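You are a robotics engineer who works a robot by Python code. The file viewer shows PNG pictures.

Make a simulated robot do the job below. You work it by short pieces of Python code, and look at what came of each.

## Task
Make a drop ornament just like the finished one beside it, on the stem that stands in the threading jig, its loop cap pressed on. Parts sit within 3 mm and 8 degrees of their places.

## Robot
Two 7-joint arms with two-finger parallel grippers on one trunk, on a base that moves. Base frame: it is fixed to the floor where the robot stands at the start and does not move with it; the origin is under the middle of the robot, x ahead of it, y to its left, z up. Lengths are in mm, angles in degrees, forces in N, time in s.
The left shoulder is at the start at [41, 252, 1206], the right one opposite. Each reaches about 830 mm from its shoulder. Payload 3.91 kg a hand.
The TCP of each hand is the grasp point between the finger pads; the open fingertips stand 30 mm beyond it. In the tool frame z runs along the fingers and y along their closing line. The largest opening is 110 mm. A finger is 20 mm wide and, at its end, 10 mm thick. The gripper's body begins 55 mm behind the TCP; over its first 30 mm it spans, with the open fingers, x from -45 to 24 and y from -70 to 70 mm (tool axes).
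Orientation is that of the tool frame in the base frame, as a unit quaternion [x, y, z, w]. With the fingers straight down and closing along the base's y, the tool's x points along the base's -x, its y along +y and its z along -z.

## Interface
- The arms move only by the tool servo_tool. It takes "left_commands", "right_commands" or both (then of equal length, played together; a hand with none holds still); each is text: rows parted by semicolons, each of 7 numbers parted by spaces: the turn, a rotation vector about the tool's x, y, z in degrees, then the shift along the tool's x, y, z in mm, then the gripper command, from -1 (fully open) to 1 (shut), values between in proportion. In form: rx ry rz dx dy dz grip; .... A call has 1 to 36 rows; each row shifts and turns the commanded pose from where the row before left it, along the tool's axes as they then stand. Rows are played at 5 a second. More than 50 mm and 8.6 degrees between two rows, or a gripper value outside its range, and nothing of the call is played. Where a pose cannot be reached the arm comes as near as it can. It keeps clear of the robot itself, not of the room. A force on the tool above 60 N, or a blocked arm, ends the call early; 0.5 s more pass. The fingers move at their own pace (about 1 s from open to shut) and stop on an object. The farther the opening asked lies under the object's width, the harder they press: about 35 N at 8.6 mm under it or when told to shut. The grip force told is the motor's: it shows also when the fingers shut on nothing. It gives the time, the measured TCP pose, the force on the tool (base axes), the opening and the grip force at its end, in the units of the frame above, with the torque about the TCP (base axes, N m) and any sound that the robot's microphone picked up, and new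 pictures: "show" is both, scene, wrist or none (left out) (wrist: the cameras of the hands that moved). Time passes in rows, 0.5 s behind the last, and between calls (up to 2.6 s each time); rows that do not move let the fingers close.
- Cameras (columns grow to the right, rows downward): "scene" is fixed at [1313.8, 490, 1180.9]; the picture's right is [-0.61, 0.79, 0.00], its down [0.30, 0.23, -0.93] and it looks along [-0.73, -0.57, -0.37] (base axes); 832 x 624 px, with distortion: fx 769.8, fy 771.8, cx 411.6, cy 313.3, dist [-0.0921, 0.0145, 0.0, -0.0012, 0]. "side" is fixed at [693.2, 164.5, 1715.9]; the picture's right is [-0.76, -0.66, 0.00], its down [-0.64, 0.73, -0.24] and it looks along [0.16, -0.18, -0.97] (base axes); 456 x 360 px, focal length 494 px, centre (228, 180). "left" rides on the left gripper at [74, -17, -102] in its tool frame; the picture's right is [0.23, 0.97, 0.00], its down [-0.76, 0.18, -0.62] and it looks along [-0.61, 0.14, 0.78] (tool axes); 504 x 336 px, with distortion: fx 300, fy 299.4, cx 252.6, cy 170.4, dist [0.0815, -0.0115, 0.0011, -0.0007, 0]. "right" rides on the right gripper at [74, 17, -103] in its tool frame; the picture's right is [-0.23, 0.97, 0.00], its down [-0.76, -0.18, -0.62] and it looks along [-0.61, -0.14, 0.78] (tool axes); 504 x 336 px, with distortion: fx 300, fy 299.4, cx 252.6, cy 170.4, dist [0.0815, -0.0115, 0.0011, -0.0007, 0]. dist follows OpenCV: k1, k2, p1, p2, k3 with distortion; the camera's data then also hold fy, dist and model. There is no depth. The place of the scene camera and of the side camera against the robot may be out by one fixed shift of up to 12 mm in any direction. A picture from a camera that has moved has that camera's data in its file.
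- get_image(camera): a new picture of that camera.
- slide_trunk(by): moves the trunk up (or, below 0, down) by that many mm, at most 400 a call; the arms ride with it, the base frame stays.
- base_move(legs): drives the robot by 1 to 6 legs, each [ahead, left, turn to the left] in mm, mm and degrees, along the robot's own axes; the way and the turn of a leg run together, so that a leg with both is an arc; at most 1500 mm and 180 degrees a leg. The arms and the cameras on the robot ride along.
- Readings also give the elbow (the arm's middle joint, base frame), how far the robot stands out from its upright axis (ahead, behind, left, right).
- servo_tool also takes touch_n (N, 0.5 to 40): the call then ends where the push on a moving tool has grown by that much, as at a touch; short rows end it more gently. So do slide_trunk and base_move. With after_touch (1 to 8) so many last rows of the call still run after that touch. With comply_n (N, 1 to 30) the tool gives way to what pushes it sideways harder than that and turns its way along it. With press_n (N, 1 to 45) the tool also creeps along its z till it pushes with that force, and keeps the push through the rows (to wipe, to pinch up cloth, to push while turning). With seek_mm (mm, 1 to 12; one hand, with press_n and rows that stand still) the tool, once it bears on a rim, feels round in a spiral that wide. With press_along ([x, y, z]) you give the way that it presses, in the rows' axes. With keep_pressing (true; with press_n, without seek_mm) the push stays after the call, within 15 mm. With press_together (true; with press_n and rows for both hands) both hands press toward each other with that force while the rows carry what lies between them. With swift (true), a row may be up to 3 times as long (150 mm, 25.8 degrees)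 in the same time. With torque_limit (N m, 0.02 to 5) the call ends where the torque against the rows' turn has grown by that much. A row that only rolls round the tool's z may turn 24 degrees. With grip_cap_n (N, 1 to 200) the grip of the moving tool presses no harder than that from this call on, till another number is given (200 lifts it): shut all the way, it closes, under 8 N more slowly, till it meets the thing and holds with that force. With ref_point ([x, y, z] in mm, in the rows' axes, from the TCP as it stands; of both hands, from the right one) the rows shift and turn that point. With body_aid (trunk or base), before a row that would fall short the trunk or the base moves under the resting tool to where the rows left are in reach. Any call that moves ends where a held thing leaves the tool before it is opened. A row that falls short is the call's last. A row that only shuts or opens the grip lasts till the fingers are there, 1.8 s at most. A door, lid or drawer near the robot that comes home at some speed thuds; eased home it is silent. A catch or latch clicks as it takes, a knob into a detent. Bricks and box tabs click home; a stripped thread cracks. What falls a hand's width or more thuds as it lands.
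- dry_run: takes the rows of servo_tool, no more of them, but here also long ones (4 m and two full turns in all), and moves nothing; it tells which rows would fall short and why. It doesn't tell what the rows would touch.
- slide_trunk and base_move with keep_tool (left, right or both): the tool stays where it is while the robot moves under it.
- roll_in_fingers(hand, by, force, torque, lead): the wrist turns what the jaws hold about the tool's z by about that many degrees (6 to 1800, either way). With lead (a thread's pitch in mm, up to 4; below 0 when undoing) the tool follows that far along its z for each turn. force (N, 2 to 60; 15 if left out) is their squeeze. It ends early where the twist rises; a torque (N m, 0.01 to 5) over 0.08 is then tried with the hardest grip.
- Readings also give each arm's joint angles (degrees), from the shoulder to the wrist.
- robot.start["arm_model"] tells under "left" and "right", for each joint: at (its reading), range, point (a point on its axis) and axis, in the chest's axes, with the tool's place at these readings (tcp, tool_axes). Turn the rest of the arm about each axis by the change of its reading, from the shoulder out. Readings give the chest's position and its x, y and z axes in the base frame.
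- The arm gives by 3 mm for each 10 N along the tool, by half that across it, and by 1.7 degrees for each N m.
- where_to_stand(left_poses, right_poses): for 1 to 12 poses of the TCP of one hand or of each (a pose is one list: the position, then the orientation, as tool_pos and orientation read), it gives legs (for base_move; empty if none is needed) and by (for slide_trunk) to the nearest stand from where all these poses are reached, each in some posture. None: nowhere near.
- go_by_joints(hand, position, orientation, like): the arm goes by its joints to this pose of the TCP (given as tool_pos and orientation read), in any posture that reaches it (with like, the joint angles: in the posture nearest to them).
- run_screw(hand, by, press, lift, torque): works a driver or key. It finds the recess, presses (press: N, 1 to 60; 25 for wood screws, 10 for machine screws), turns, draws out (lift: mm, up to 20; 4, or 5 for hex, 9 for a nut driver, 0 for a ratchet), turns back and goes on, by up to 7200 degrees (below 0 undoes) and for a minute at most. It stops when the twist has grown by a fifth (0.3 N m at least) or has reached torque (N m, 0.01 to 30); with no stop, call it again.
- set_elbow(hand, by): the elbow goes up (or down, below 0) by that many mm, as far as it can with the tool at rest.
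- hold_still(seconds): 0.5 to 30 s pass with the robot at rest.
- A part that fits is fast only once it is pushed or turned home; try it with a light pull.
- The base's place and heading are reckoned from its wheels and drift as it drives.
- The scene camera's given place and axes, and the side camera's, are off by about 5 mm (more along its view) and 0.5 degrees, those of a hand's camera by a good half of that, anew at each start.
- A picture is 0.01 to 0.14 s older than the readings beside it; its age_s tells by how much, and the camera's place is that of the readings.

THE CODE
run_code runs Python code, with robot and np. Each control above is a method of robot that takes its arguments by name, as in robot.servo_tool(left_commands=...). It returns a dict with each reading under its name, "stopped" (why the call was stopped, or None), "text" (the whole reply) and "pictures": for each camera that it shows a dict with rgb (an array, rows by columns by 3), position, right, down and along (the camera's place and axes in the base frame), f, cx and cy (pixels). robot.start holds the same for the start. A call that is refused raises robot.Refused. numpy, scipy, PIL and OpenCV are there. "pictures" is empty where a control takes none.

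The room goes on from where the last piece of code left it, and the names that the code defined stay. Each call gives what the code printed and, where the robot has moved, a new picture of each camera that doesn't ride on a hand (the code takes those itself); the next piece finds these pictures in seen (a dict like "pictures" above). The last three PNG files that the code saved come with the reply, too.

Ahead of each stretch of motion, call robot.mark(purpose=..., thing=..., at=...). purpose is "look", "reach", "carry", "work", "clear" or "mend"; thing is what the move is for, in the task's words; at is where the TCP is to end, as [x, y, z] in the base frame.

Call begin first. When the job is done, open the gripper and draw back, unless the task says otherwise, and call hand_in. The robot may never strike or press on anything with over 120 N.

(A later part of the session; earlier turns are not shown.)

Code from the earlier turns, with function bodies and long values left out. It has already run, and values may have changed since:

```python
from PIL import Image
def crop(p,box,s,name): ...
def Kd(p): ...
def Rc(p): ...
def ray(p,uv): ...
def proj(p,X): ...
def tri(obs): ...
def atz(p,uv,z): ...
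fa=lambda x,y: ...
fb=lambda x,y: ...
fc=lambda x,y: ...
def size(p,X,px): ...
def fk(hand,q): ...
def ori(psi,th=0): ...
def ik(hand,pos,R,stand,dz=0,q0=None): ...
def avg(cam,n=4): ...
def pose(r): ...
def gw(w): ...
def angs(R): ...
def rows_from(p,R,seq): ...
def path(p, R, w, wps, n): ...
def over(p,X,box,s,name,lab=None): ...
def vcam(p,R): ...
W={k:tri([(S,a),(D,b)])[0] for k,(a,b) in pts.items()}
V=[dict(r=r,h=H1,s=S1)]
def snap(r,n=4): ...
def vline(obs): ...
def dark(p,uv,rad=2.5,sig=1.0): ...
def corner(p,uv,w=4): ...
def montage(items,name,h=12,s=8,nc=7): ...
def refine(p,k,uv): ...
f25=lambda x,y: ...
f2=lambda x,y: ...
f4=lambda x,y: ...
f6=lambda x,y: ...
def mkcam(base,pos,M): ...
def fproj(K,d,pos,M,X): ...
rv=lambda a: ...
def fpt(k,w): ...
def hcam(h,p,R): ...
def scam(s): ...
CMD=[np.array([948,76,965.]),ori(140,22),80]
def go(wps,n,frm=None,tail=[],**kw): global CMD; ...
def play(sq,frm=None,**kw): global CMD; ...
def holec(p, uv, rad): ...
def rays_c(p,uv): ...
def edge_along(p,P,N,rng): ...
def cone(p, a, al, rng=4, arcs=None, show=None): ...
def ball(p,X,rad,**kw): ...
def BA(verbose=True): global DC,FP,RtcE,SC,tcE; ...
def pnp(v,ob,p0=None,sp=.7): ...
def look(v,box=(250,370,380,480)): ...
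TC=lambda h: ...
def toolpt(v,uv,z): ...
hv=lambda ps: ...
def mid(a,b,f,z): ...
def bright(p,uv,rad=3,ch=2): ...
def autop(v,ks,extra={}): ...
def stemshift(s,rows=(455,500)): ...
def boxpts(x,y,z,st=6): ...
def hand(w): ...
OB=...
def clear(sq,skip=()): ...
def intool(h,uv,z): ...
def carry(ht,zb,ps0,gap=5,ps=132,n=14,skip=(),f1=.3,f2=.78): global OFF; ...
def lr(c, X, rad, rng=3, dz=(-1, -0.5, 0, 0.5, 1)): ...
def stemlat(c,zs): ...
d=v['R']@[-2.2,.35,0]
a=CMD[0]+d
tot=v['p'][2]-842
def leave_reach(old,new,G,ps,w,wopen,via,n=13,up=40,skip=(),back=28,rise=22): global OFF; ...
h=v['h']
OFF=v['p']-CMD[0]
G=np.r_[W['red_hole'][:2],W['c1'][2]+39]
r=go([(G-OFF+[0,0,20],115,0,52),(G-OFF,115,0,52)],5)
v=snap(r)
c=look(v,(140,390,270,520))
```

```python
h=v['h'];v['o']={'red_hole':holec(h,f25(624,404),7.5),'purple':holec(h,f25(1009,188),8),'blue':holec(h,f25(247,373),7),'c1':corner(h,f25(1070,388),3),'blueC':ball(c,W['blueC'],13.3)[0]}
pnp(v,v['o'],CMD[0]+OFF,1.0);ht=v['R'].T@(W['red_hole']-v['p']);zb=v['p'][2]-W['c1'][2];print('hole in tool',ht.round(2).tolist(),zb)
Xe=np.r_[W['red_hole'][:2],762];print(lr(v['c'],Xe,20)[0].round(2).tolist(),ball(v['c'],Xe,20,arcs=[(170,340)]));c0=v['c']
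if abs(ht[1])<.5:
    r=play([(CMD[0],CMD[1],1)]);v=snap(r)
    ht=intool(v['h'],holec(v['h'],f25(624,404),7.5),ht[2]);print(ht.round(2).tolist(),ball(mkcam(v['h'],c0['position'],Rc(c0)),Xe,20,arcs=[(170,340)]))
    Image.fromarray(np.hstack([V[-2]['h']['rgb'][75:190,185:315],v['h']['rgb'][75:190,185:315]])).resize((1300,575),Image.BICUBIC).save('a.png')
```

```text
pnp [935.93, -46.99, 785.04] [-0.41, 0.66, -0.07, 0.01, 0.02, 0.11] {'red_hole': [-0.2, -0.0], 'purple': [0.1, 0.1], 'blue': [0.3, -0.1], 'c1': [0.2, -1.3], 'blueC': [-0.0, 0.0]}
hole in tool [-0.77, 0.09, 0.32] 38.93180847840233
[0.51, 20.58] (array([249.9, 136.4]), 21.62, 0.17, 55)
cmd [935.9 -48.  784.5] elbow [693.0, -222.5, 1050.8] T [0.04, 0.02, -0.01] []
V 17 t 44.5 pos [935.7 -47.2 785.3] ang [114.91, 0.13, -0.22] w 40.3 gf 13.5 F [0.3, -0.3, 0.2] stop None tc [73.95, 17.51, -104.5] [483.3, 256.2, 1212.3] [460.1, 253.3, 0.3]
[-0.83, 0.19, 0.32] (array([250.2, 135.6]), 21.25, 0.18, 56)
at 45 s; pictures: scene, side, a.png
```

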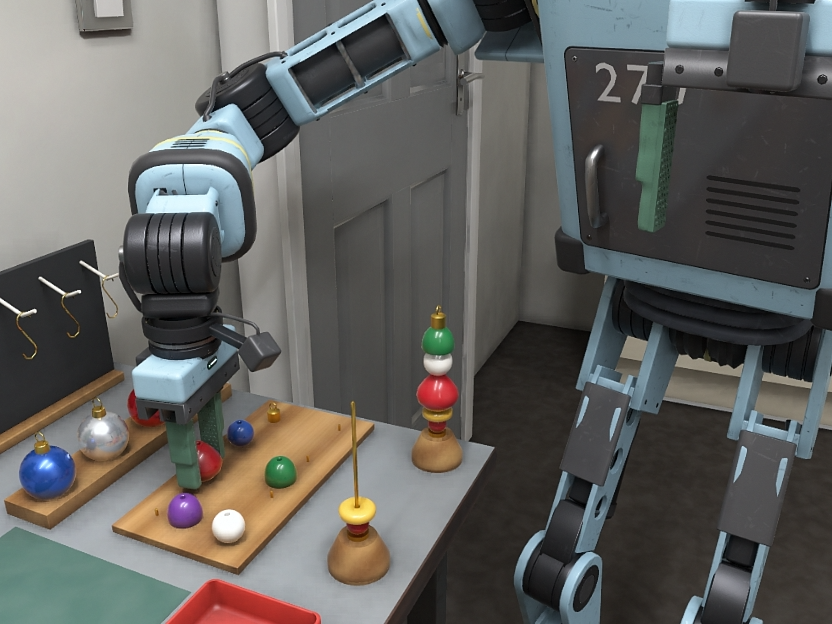

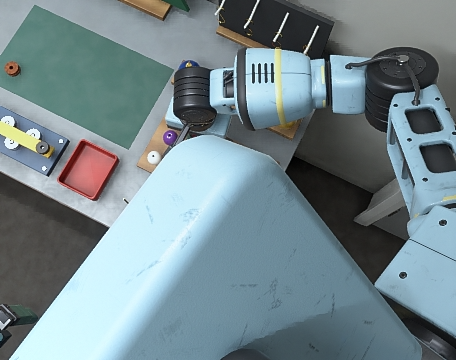

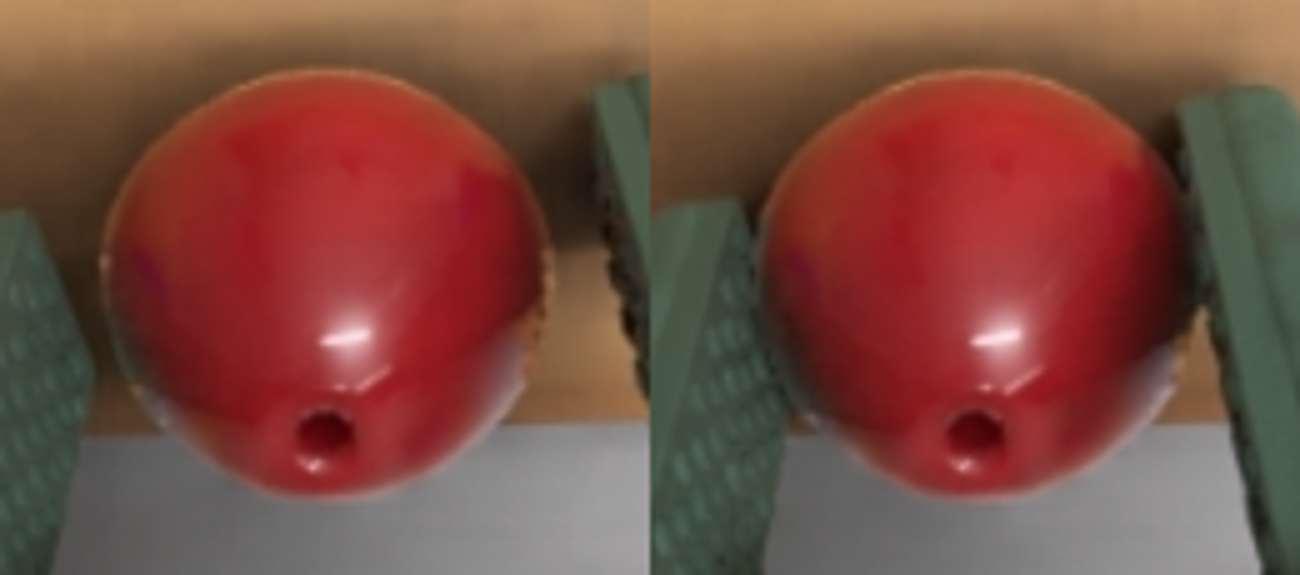

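```python
def carry(ht,zb,ps0,gap=5,ps=132,n=14,skip=(),f1=.3,f2=.78,w=35,off=(.6,1.7,-.5)):
    global OFF
    OFF=np.array(off);Rg=ori(ps,0);b=W['stemtip']+[0,0,gap]-Rg@[ht[0],ht[1],zb]-OFF;a=CMD[0]
    sq=path(a,CMD[1],0,[(a+[0,0,45],ps0,0,0),(mid(a,b,f1,b[2]-25),ps0+.3*(ps-ps0),0,0),(mid(a,b,f2,b[2]+14),ps+.1*(ps0-ps),0,0),(b,ps,0,0)],n)
    assert clear([(q,Q,gw(w)) for q,Q,g in sq],skip)>4
    return play(sq)
def align(v,ks,rad,zeq,hr=7):
    global ht
    autop(v,ks);h=v['h'];c=v['c'];sc=scam(v['s'])
    if hr: h2=intool(h,holec(h,proj(TC(h),ht),hr),ht[2]);print('hole',ht.round(2).tolist(),h2.round(2).tolist())
    Xb=v['p']+v['R']@[ht[0],ht[1],zb-zeq];e=W['stemtip']-Xb;print('err tool',(v['R'].T@e).round(2).tolist(),'gap',-e[2]-zeq)
    print('scene bead(+x)',lr(sc,Xb,rad)[0].round(2).tolist(),'hand bead(-y)',lr(c,Xb,rad)[0].round(2).tolist(),'stem hand(-y)',stemlat(c,STZ)[0].round(2).tolist())
    over(c,[W['stemtip']-[0,0,z] for z in(0,20,40,60)]+[v['p']+v['R']@ht],(170,20,330,200),5,'a.png');over(sc,[Xb-rad*hv(132),Xb+rad*hv(132),W['stemtip']],(300,340,410,440),9,'b.png')
    return v['R'].T@e
robot.mark(purpose='carry',thing='big red drop bead',at=[929,148.6,841])
r=carry(ht,zb,115,skip=['red'],w=41);v=snap(r);STZ=[825,832,840]
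e=align(v,['green_hole','blue','blueC','purple','c1','c3','c4'],20.1,16)
```

```text
clear {'stem': 21.8, 'blue': 20.2, 'purple': 18.1}
cmd [927.9 147.3 937.1] elbow [787.5, -123.1, 1077.8] T [0.02, -0.02, -0.04] []
V 18 t 47.7 pos [928.3 149.7 936.7] ang [132.1, -0.09, -0.21] w 40.4 gf 17.2 F [-0.3, -0.3, 0.1] stop None tc [73.16, 15.88, -101.38] [483.0, 256.3, 1213.0] [460.1, 253.3, 0.3]
pnp [927.88, 149.74, 936.07] [-0.59, 0.78, -0.49, 0.07, 0.11, 0.07] {'green_hole': [-0.1, 0.2], 'blue': [-0.2, 0.0], 'blueC': [0.2, -0.1], 'purple': [-0.1, -0.0], 'c1': [0.3, -0.3], 'c3': [-0.8, 0.3], 'c4': [-0.2, 0.4]}
pnp [927.84, 149.74, 936.07] [-0.63, 0.78, -0.49, 0.07, 0.11, 0.08] {'green_hole': [-0.2, 0.1], 'blue': [-0.2, 0.0], 'blueC': [0.2, -0.1], 'purple': [-0.1, 0.0], 'c1': [0.3, -0.4], 'c3': [-0.8, 0.4], 'c4': [-0.2, 0.4]}
hole [-0.83, 0.19, 0.32] [-1.15, 0.11, 0.32]
err tool [-1.03, 0.12, 20.51] gap 4.509099634954623
scene bead(+x) [-1.11, 20.51] hand bead(-y) [0.19, 20.19] stem hand(-y) [0.24, 0.3, 0.21]
at 48 s; pictures: scene, side, a.png, b.png
```

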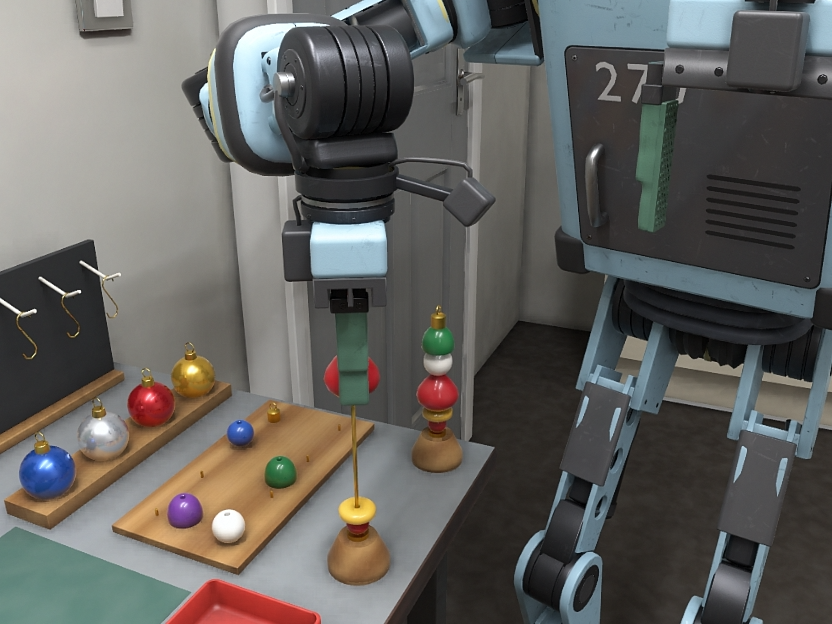

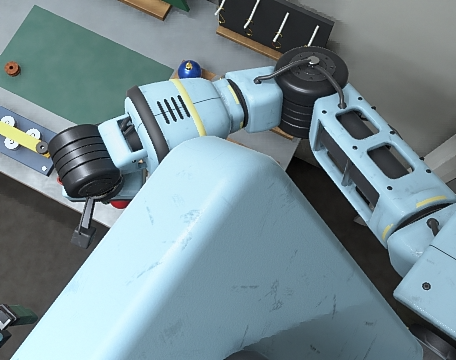

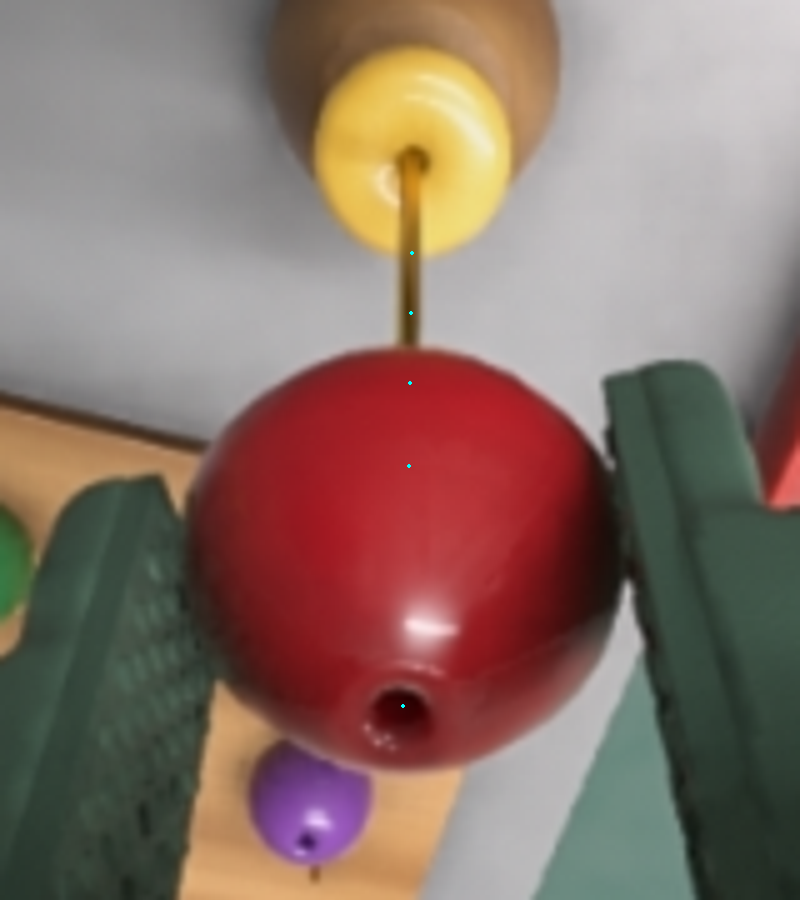

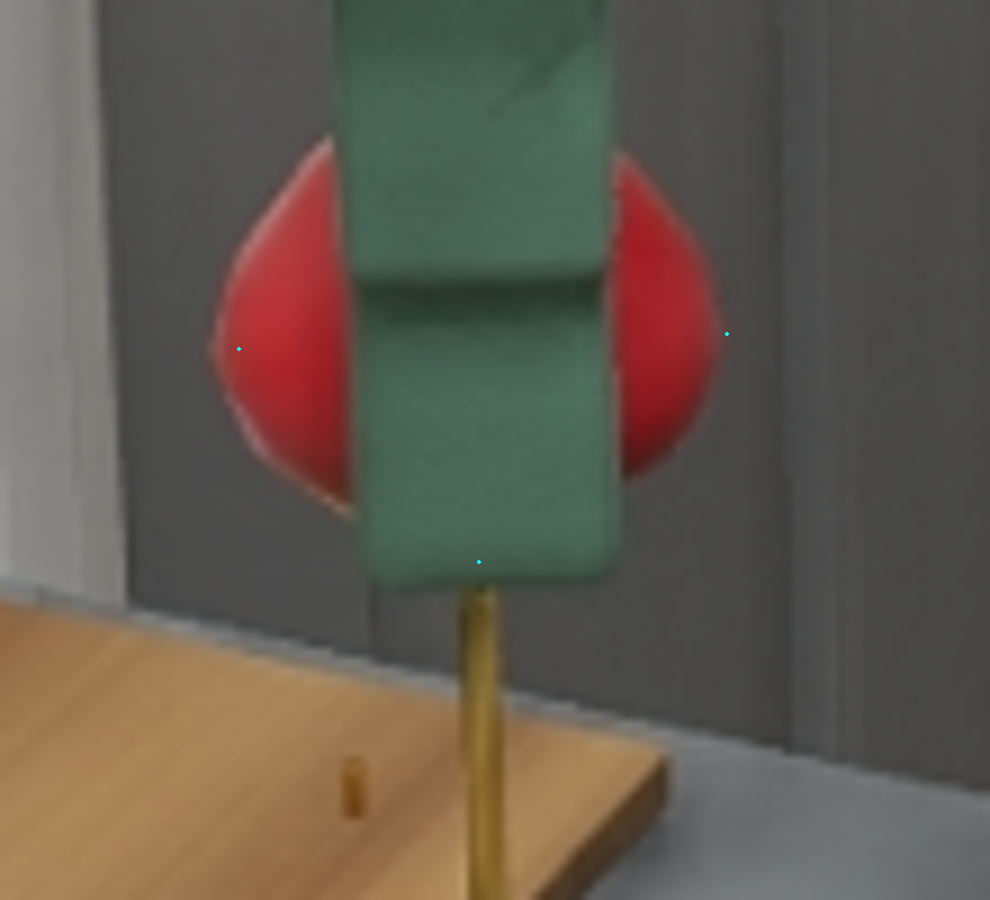

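```python
def zon(c,uv,xy):
    o,d=ray(c,uv);t=(np.array(xy)-o[:2])@d[:2]/(d[:2]@d[:2]);return o[2]+t*d[2]
print('disc top',zon(SC,(356.5,506.0),W['stemtip'][:2]))
def thread(v,dx,dy,zend,tn=5):
    global OFF
    OFF=v['p']-CMD[0];d=v['R']@[dx,dy,0];d[2]=0;a=CMD[0]+d;tot=v['p'][2]-zend
    return play([(a-[0,0,z],CMD[1],1) for z in [1.5,3.5,6,9,12.5,*np.linspace(17,tot,int((tot-17)/4.9)+2)]],touch_n=tn)
r=thread(v,-.3,0,841.0)
v=snap(r);c=look(v);crop(v['s'],(270,350,450,600),4,'b.png')
```

```text
disc top 797.7479480529116
cmd [928.1 147.  842. ] elbow [771.4, -114.9, 1043.5] T [-0.01, 0.01, 0.0] []
V 19 t 52.5 pos [928.9 147.4 841.7] ang [132.1, -0.09, -0.21] w 40.4 gf 16.9 F [-0.3, -0.9, -0.2] stop None tc [74.19, 16.66, -104.68] [482.9, 256.2, 1213.0] [460.1, 253.3, 0.3]
at 53 s; pictures: scene, side, a.png, b.png
```

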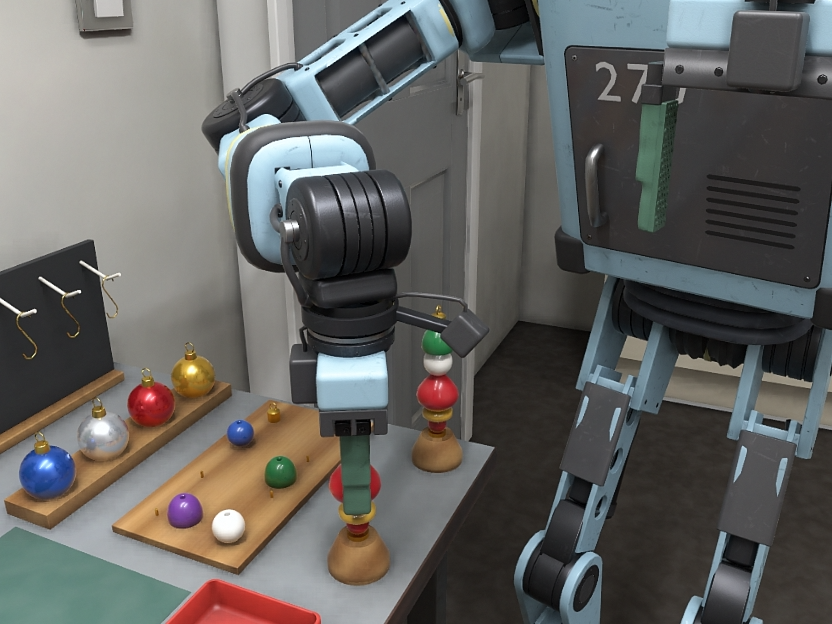

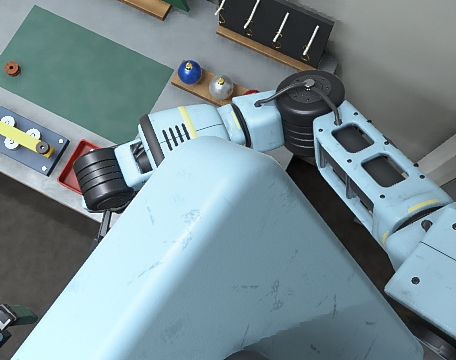

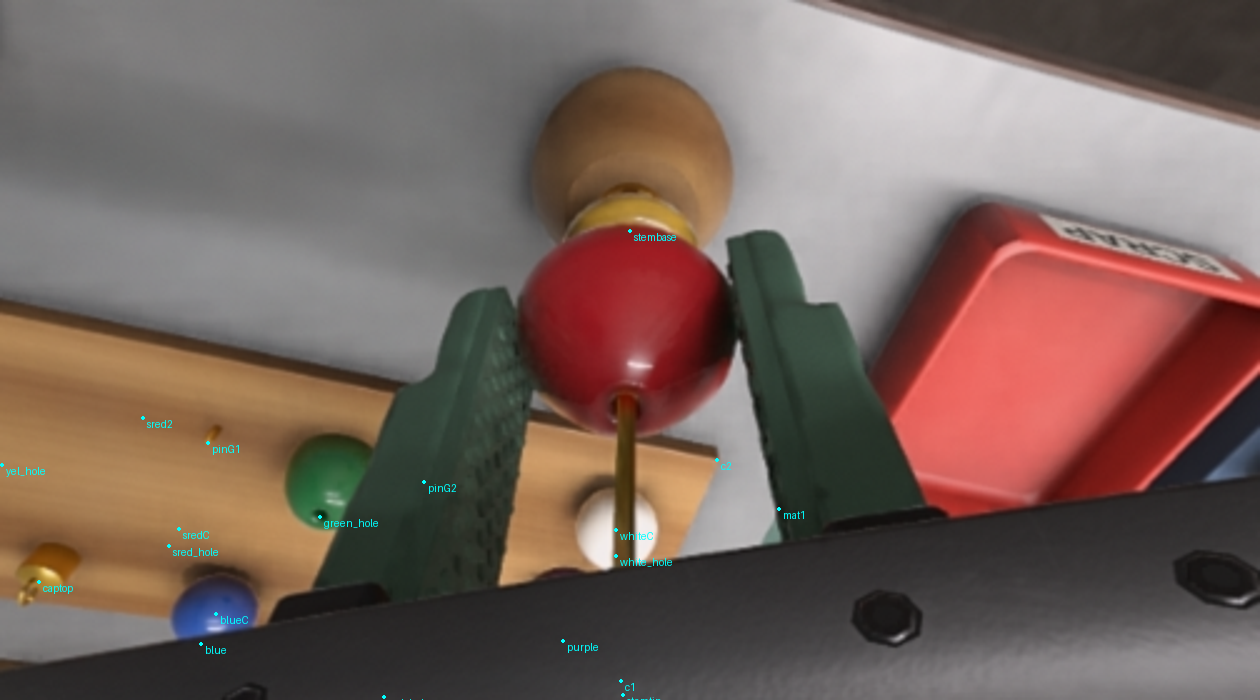

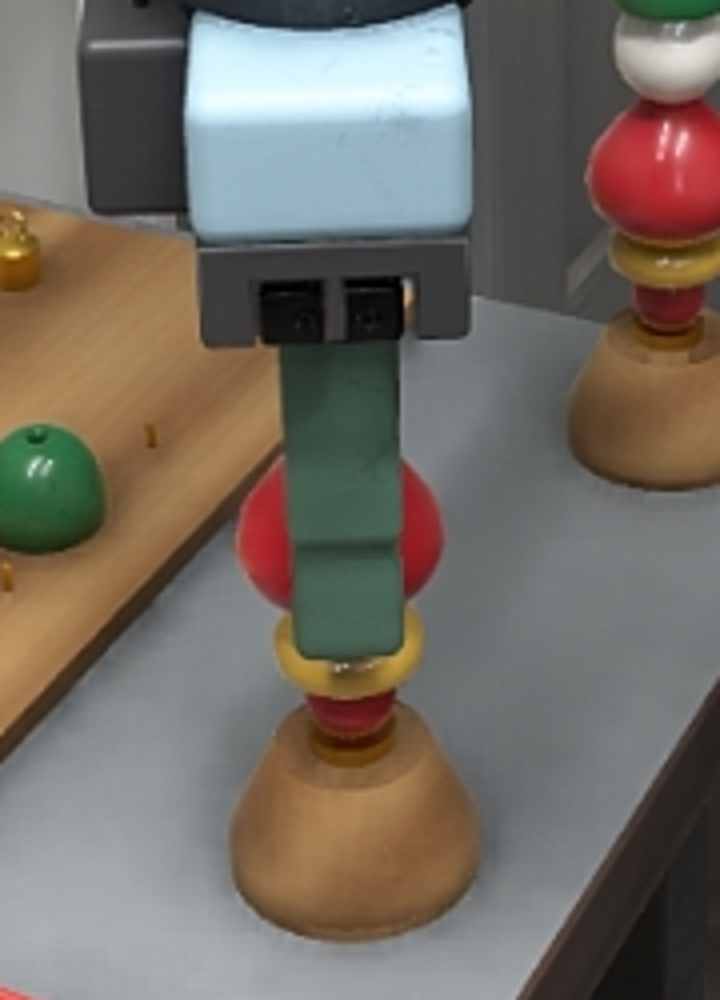

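```python
OB['pinR']=(936.3,-47.7,1.2,754);OB['red']=(929.2,148.5,20,838)
G=np.r_[W['whiteC'][:2],783.]
r=leave_reach('big red drop bead','white ball bead',G,155,40,54,[(np.array([976,65,848.]),151,0,42)],n=10,up=36,back=34,rise=20)
v=snap(r);c=look(v);crop(v['s'],(140,290,480,600),3,'b.png')
```

```text
clear {'stem': 9.7, 'yel': 19.9, 'red': 5.9, 'white': 5.9, 'purple': 6.1}
cmd [928.1 147.  842. ] elbow [771.4, -114.9, 1043.5] T [0.0, -0.01, 0.01] []
cmd [979.2  45.1 819.2] elbow [755.9, -156.5, 1061.9] T [-0.02, 0.02, -0.01] []
V 20 t 55.6 pos [979.4  47.  817.8] ang [155.18, -0.14, -0.09] w 42.0 gf 0.0 F [-0.2, -0.1, 0.5] stop None tc [74.22, 18.62, -102.51] [483.1, 256.3, 1212.8] [460.1, 253.3, 0.3]
at 56 s; pictures: scene, side, a.png, b.png
```

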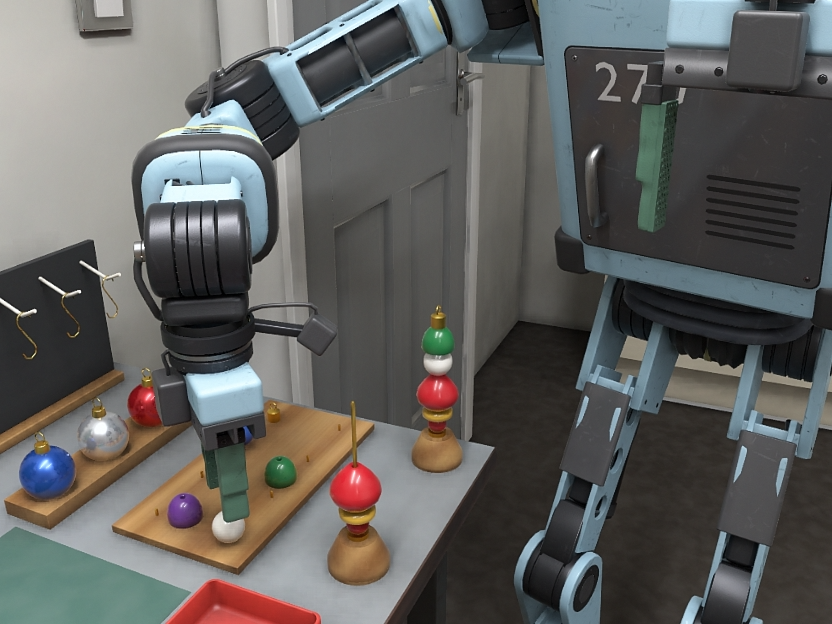

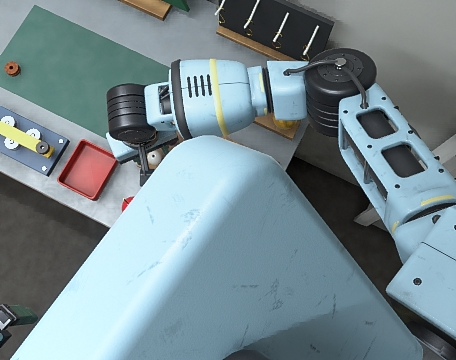

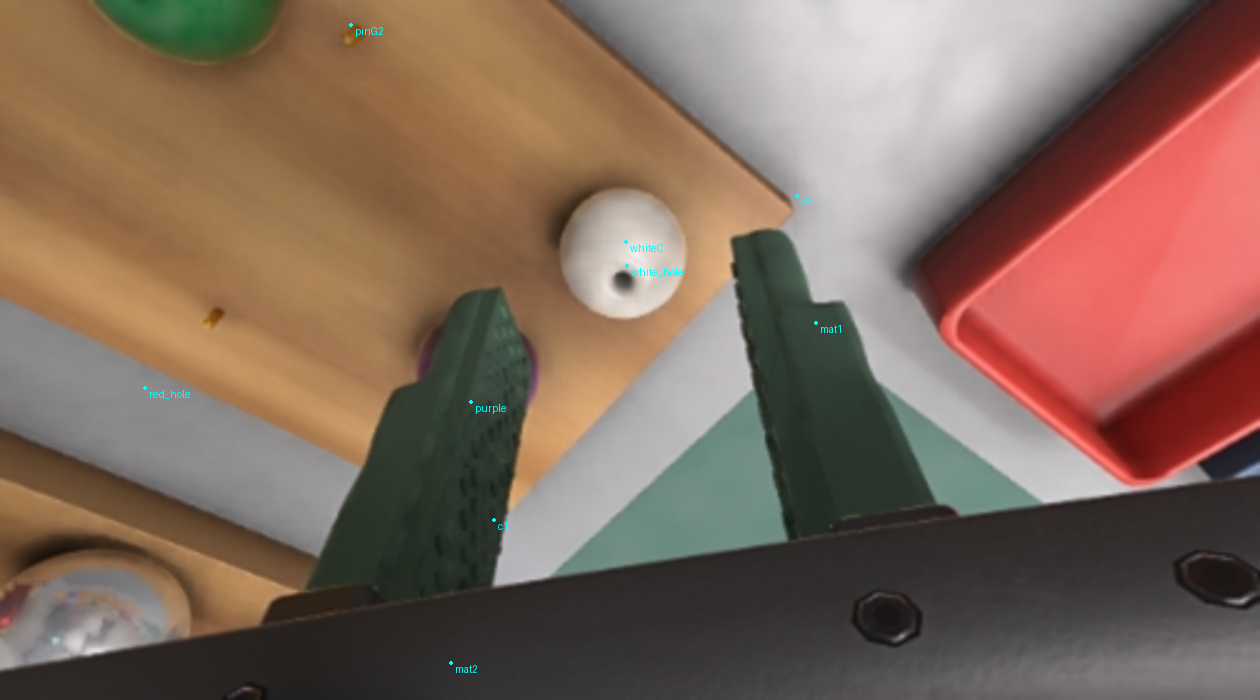

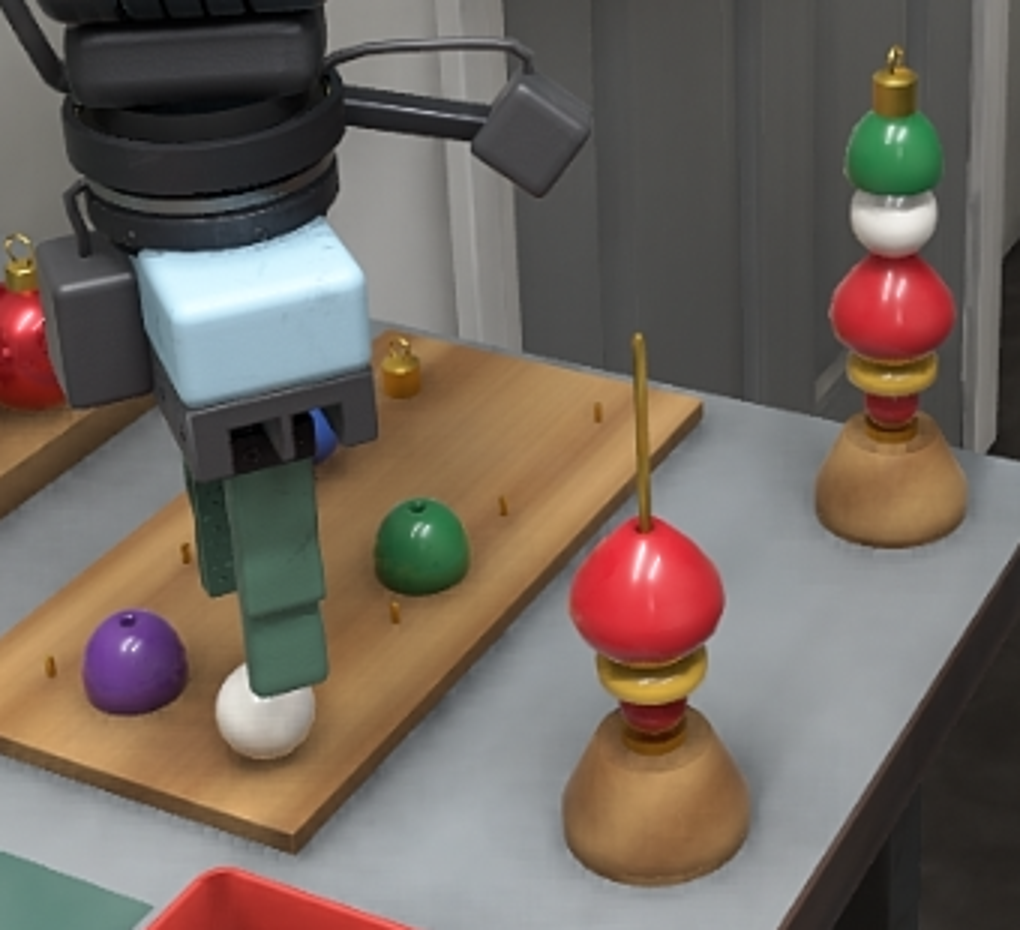

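```python
h=v['h']
v['o']={'white_hole':holec(h,f25(623,280),6.5),'whiteC':ball(c,W['whiteC']-2.5*hv(155),13.6)[0],'c2':corner(h,f25(796,210),3),'pinG2':np.array(f25(348,41))}
pnp(v,v['o'],None,.8);OFF=v['p']-CMD[0];print(OFF,ball(v['c'],W['whiteC'],13.6),'red top',zon(SC,(140+645/3-.5,290+527/3-.5),W['stemtip'][:2]))
G=np.r_[W['whiteC'][:2],782.]
r=go([(G-OFF+[0,0,18],155,0,37),(G-OFF,155,0,37)],5)
v=snap(r);c=look(v,(160,440,290,570))
```

```text
pnp [979.14, 47.98, 817.4] [-0.26, 0.98, -0.4, -0.0, 0.01, 0.01] {'white_hole': [-0.2, -0.6], 'whiteC': [0.1, 0.1], 'c2': [-0.6, -1.3], 'pinG2': [-0.1, -0.1]}
[-0.1  2.9 -1.8] (array([248.8, 101.4]), 13.97, 0.1, 90) red top 836.5095226424482
cmd [980.6  43.2 783.8] elbow [749.8, -150.7, 1050.4] T [0.03, 0.01, 0.02] []
V 21 t 57.1 pos [980.8  44.1 784.3] ang [155.18, -0.14, -0.09] w 38.8 gf 0.1 F [0.5, -0.2, 0.2] stop None tc [74.37, 16.57, -102.1] [483.0, 256.2, 1212.8] [460.1, 253.3, 0.3]
at 57 s; pictures: scene, side, a.png, b.png
```

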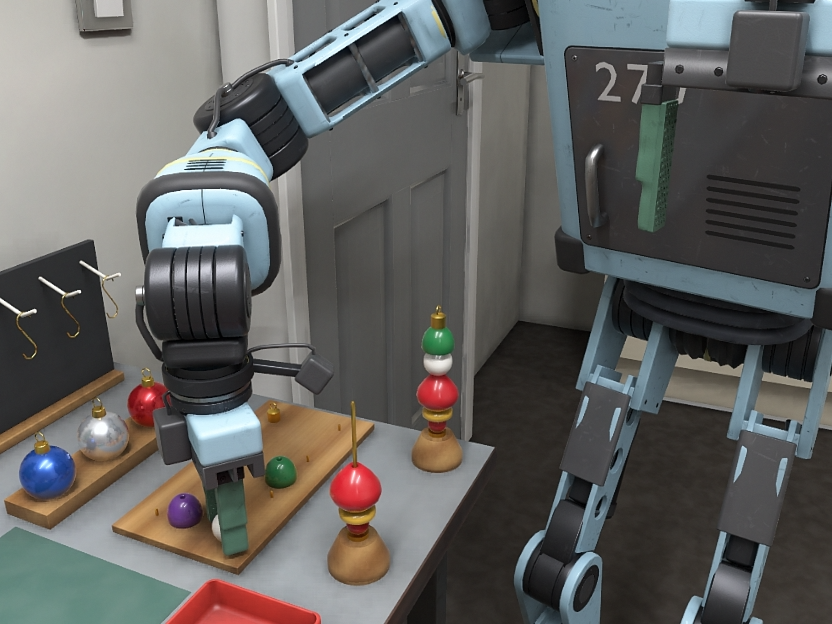

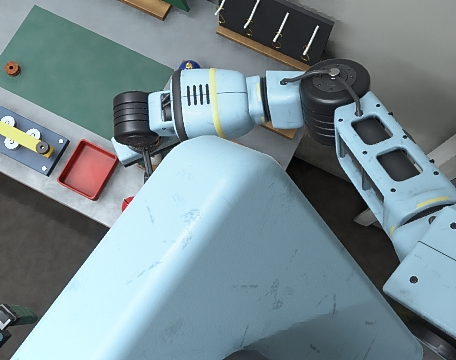

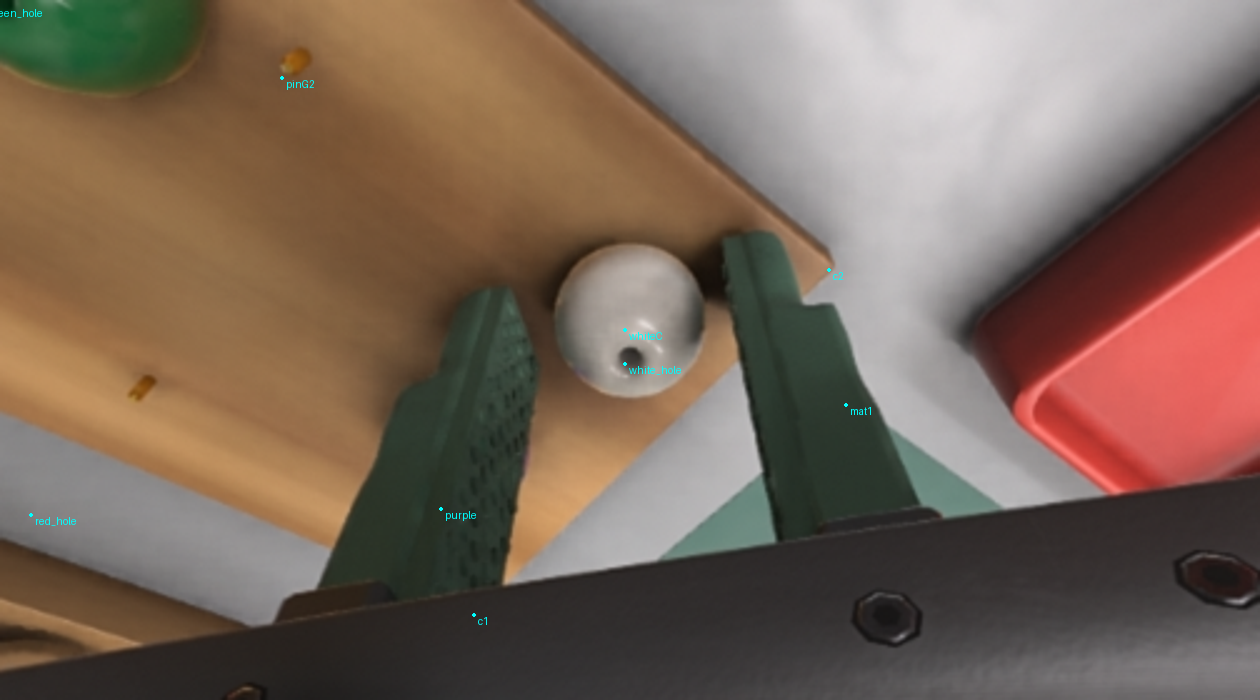

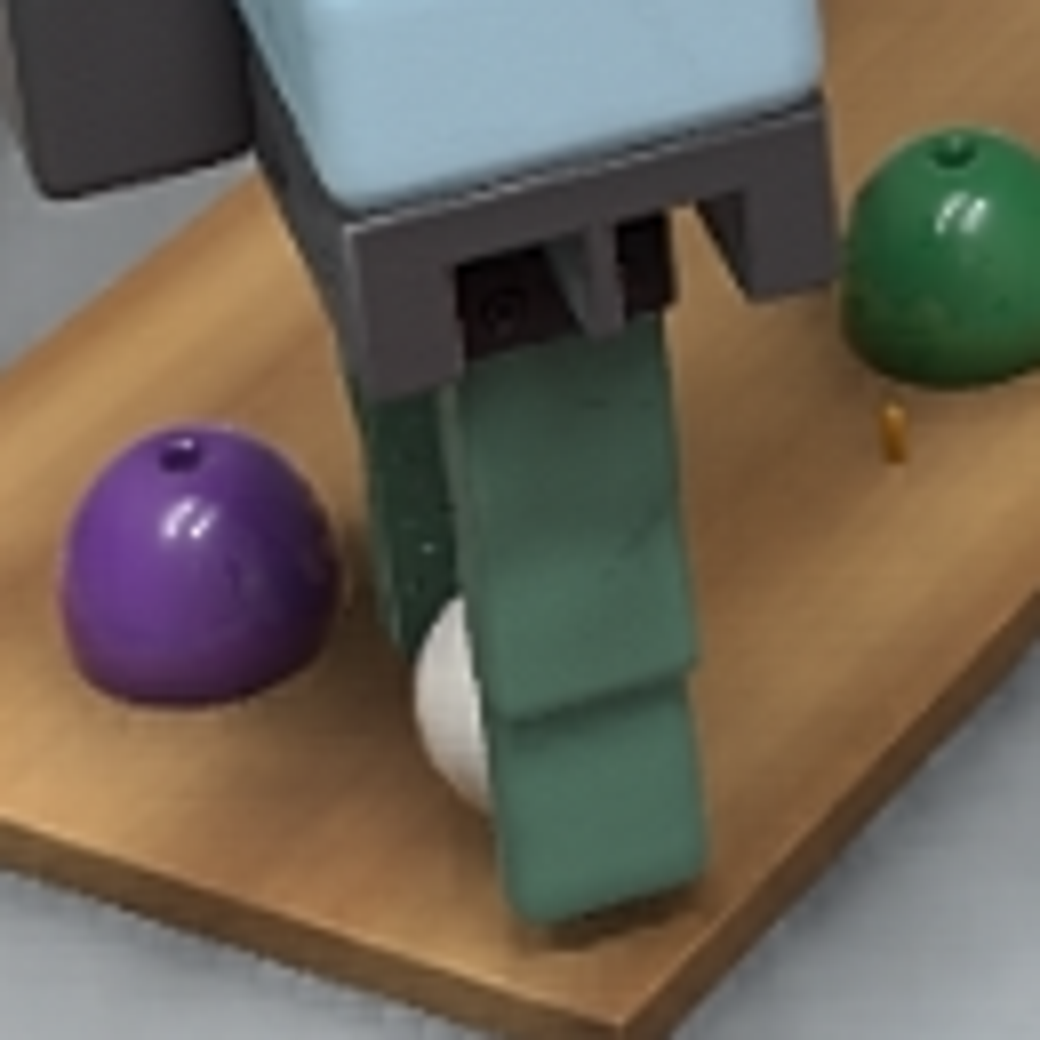

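```python
h=v['h']
v['o']={'white_hole':holec(h,f25(630,358),7),'whiteC':ball(c,W['whiteC']+2*hv(130),13.9)[0],'pinG2':np.array(f25(285,68))}
pnp(v,v['o'],None,.7);ht=v['R'].T@(W['white_hole']-v['p']);ct=v['R'].T@(W['whiteC']-v['p']);zb=v['p'][2]-W['c1'][2];print(ht.round(2).tolist(),ct.round(2).tolist(),zb,v['o'])
q=CMD[0]+v['R'][:,1]*(ct[1]-.1)
r=play([(q,CMD[1],gw(37)),(q,CMD[1],gw(33)),(q,CMD[1],1)]);v=snap(r)
uh=holec(v['h'],f25(626,358),7);ub=ball(TC(v['h']),ct*[1,0,1],13.9,arcs=[(30,320)]);print(uh,ub)
ht=intool(v['h'],uh,ht[2]);ct=intool(v['h'],ub[0],ct[2]);print(ht.round(2).tolist(),ct.round(2).tolist())
Image.fromarray(np.hstack([V[-2]['h']['rgb'][75:190,185:315],v['h']['rgb'][75:190,185:315]])).resize((1300,575),Image.BICUBIC).save('a.png')
```

```text
pnp [981.04, 44.36, 782.4] [0.24, 0.26, -1.9, 0.01, -0.04, -0.03] {'white_hole': [-0.4, -1.0], 'whiteC': [0.0, 0.1], 'pinG2': [0.4, -0.2]}
[1.27, 1.46, 10.74] [1.23, 1.32, 22.24] 36.290662009764674 {'white_hole': array([252.4, 142.9]), 'whiteC': array([251.7, 128.2]), 'pinG2': array([113.5,  26.7])}
cmd [981.1  44.3 783.8] elbow [754.9, -151.1, 1045.4] T [0.04, 0.01, 0.03] []
V 22 t 58.2 pos [980.6  44.7 783. ] ang [155.18, -0.14, -0.09] w 26.9 gf 13.3 F [0.1, 0.3, -0.1] stop None tc [72.79, 16.96, -103.5] [483.0, 256.2, 1212.8] [460.1, 253.3, 0.3]
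[249.2 143.9] (array([249.1, 129.1]), 14.0, 0.12, 91)
[0.53, 0.05, 10.74] [1.08, 0.04, 22.24]
at 58 s; pictures: scene, side, a.png
```

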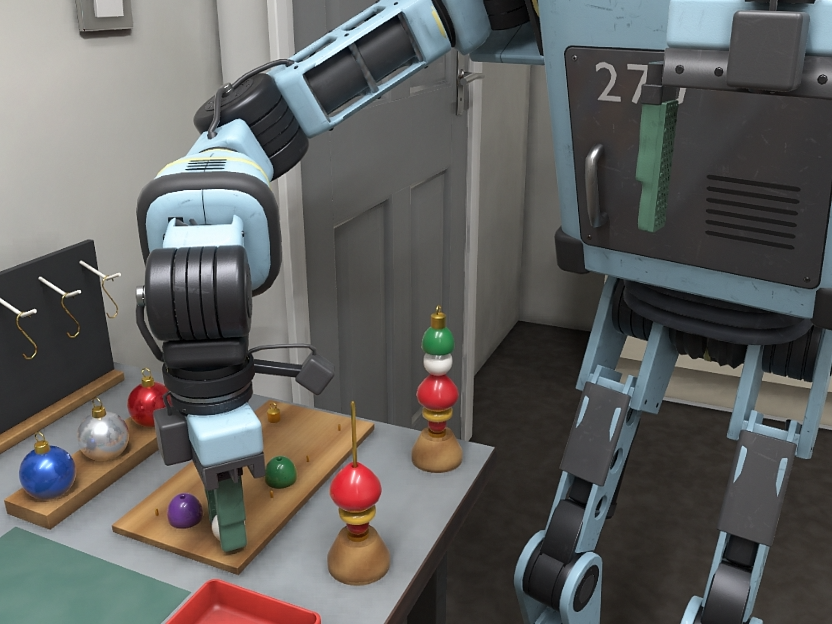

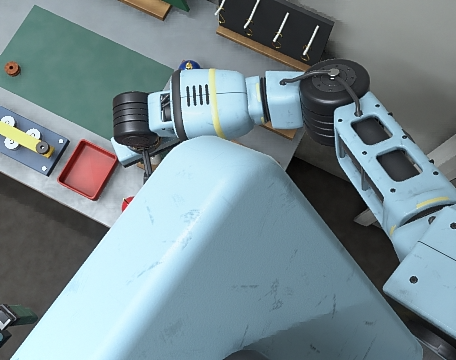

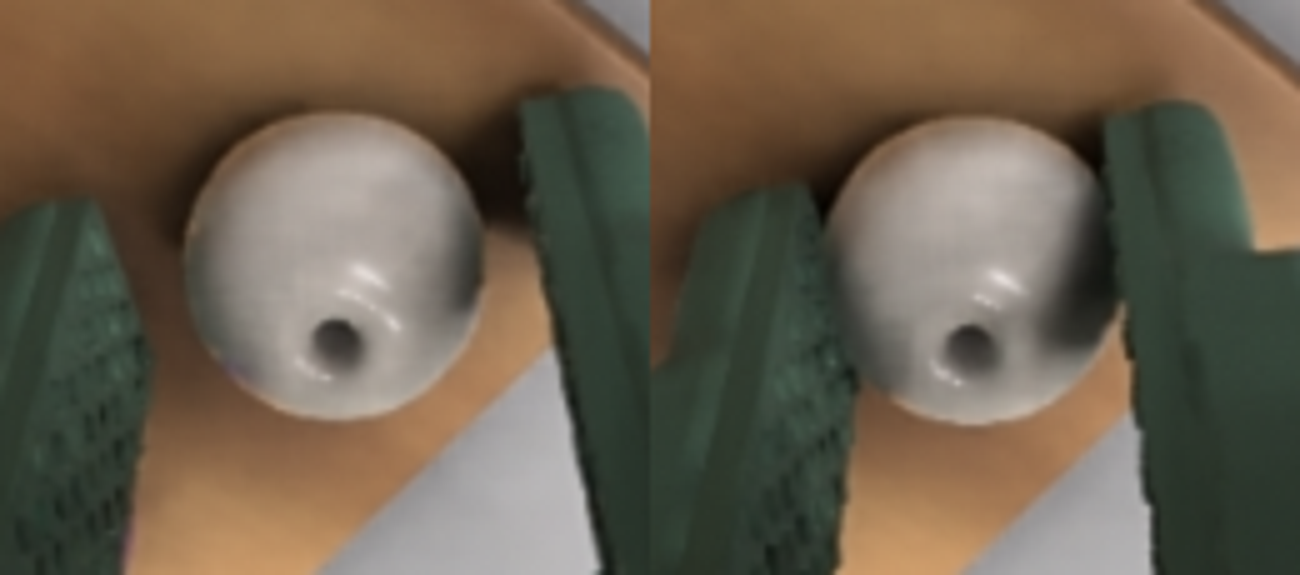

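```python
ht=np.array([ct[0],ct[1],9.9])
robot.mark(purpose='carry',thing='white ball bead',at=[929,148.6,874])
r=carry(ht,zb,155,skip=['white'],w=28,n=12,f1=.2,f2=.7,off=(.7,1.9,-.8));v=snap(r);STZ=[860,864,868]
e=align(v,['green_hole','blue','blueC','purple','c1','c3','c4'],13.9,13.8)
```

```text
clear {'stem': 15.5, 'purple': 10.7}
cmd [929.2 145.7 934.7] elbow [780.8, -122.1, 1082.9] T [-0.01, 0.01, 0.01] []
V 23 t 61.2 pos [929.5 147.5 934.8] ang [131.99, -0.26, -0.01] w 26.7 gf 17.0 F [-1.3, -0.3, -0.3] stop None tc [74.95, 16.06, -101.84] [483.1, 256.2, 1212.7] [460.1, 253.3, 0.3]
pnp [928.9, 148.34, 933.64] [-0.96, 0.7, -0.27, 0.05, 0.09, 0.06] {'green_hole': [-0.3, 0.1], 'blue': [-0.4, 0.1], 'blueC': [0.2, -0.1], 'purple': [0.0, -0.1], 'c1': [0.3, -0.1], 'c3': [-0.3, 0.4], 'c4': [-0.3, 0.2]}
pnp [928.89, 148.32, 933.68] [-0.96, 0.68, -0.24, 0.05, 0.1, 0.07] {'green_hole': [-0.3, 0.1], 'blue': [-0.4, 0.1], 'blueC': [0.2, -0.1], 'purple': [0.0, -0.1], 'c1': [0.3, -0.1], 'c3': [-0.5, 0.5], 'c4': [-0.2, 0.2]}
hole [1.08, 0.04, 9.9] [1.32, 0.39, 9.9]
err tool [-1.05, 0.3, 18.56] gap 4.761302594732069
scene bead(+x) [0.56, 13.08] hand bead(-y) [-0.6, 13.44] stem hand(-y) [0.06, 0.09, 0.07]
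at 61 s; pictures: scene, side, a.png, b.png
```

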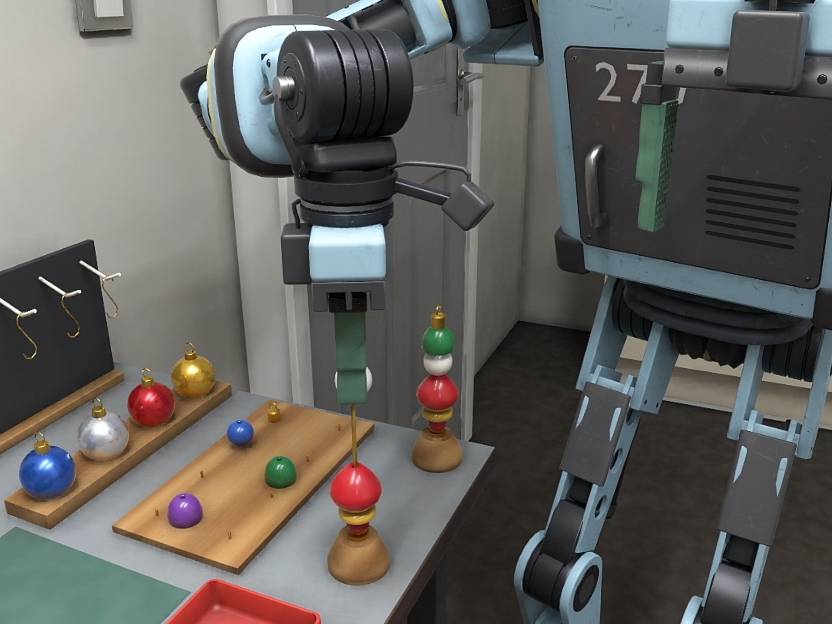

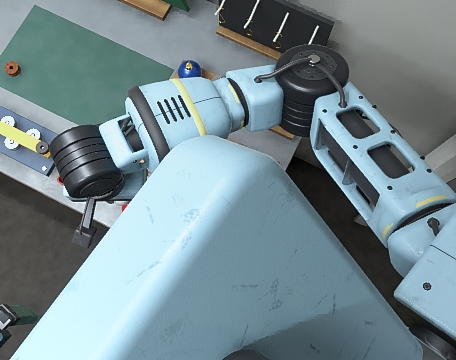

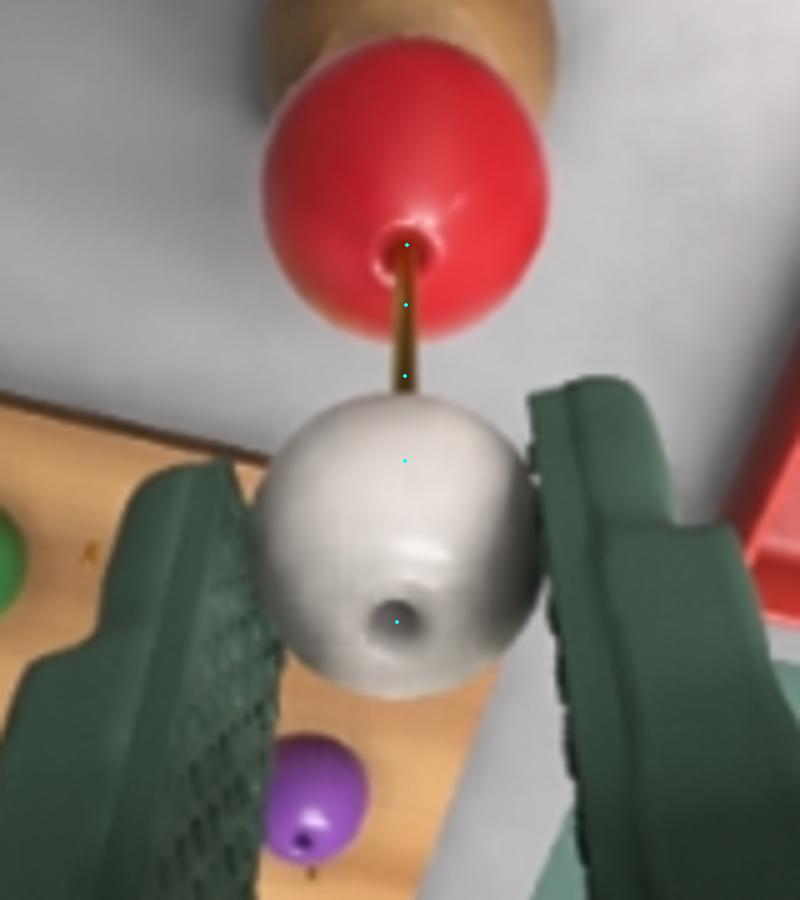

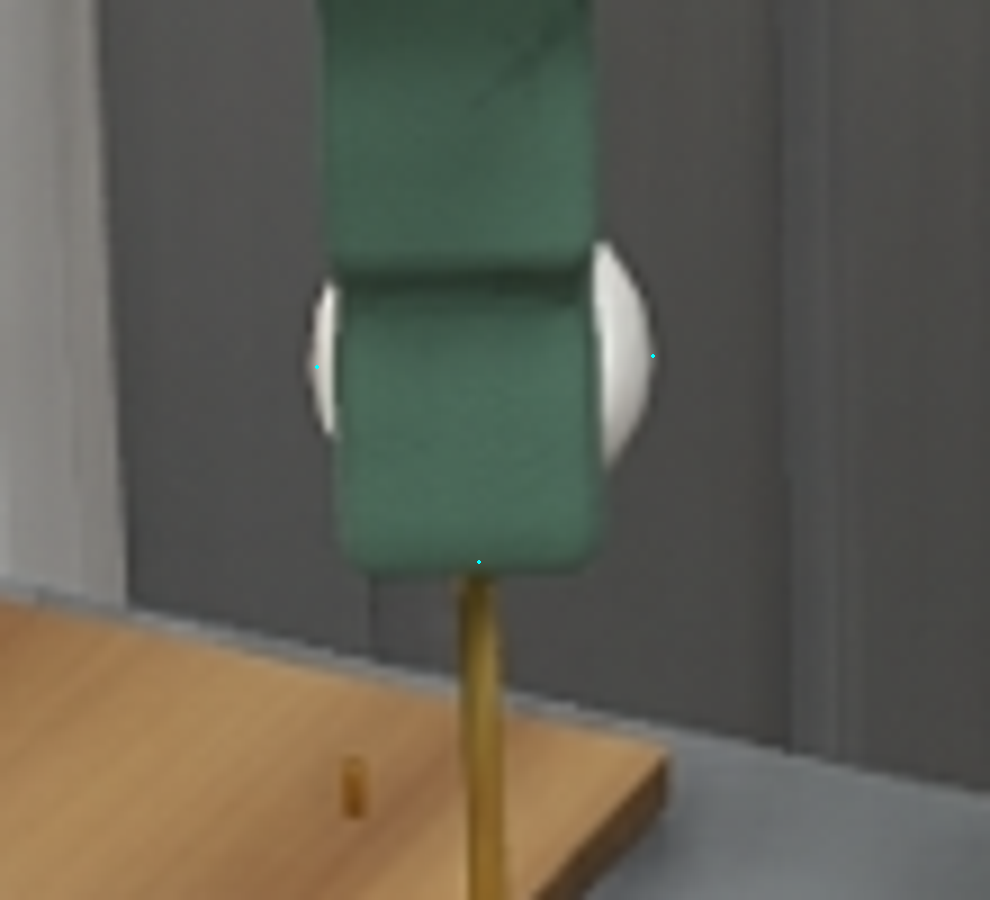

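```python
r=thread(v,-.8,.2,874.6)
v=snap(r);c=look(v);crop(v['s'],(270,350,450,600),4,'b.png')
OB['pinW']=(980.5,46.2,1.2,754);OB['white']=(929.2,148.5,14,865)
for ps in (70,150,160,170,180):print(ps,end=' ');clear([(np.r_[W['green_hole'][:2],777.3],ori(ps,0),gw(42))])
print([(z,lr(SC,np.r_[W['green_hole'][:2],z],15,3,[0])[0].round(2).tolist()) for z in range(746,762,2)])
```

```text
cmd [929.8 145.3 875.6] elbow [776.7, -121.7, 1060.2] T [0.01, 0.01, 0.0] []
V 24 t 64.7 pos [929.7 145.9 875.9] ang [132.1, -0.3, -0.12] w 26.7 gf 17.4 F [-0.4, 0.2, 0.5] stop None tc [72.42, 17.19, -101.72] [482.4, 256.1, 1212.0] [460.1, 253.3, 0.3]
70 clear {'white': 22.7, 'green': 5.5, 'pinG1': 6.1, 'pinG2': 11.1}
150 clear {'green': 5.5, 'pinG1': 21.5, 'pinG2': 3.4}
160 clear {'green': 5.5, 'pinG1': 25.3, 'pinG2': 7.4}
170 clear {'model': 29.8, 'green': 5.5, 'pinG1': 29.3, 'pinG2': 11.2}
180 clear {'green': 5.5, 'pinG2': 15.2}
[(746, [0.1, 14.9]), (748, [0.05, 15.14]), (750, [0.0, 15.1]), (752, [0.1, 15.19]), (754, [0.05, 15.05]), (756, [0.05, 14.67]), (758, [0.0, 14.34]), (760, [0.0, 13.96])]
at 65 s; pictures: scene, side, a.png, b.png
```

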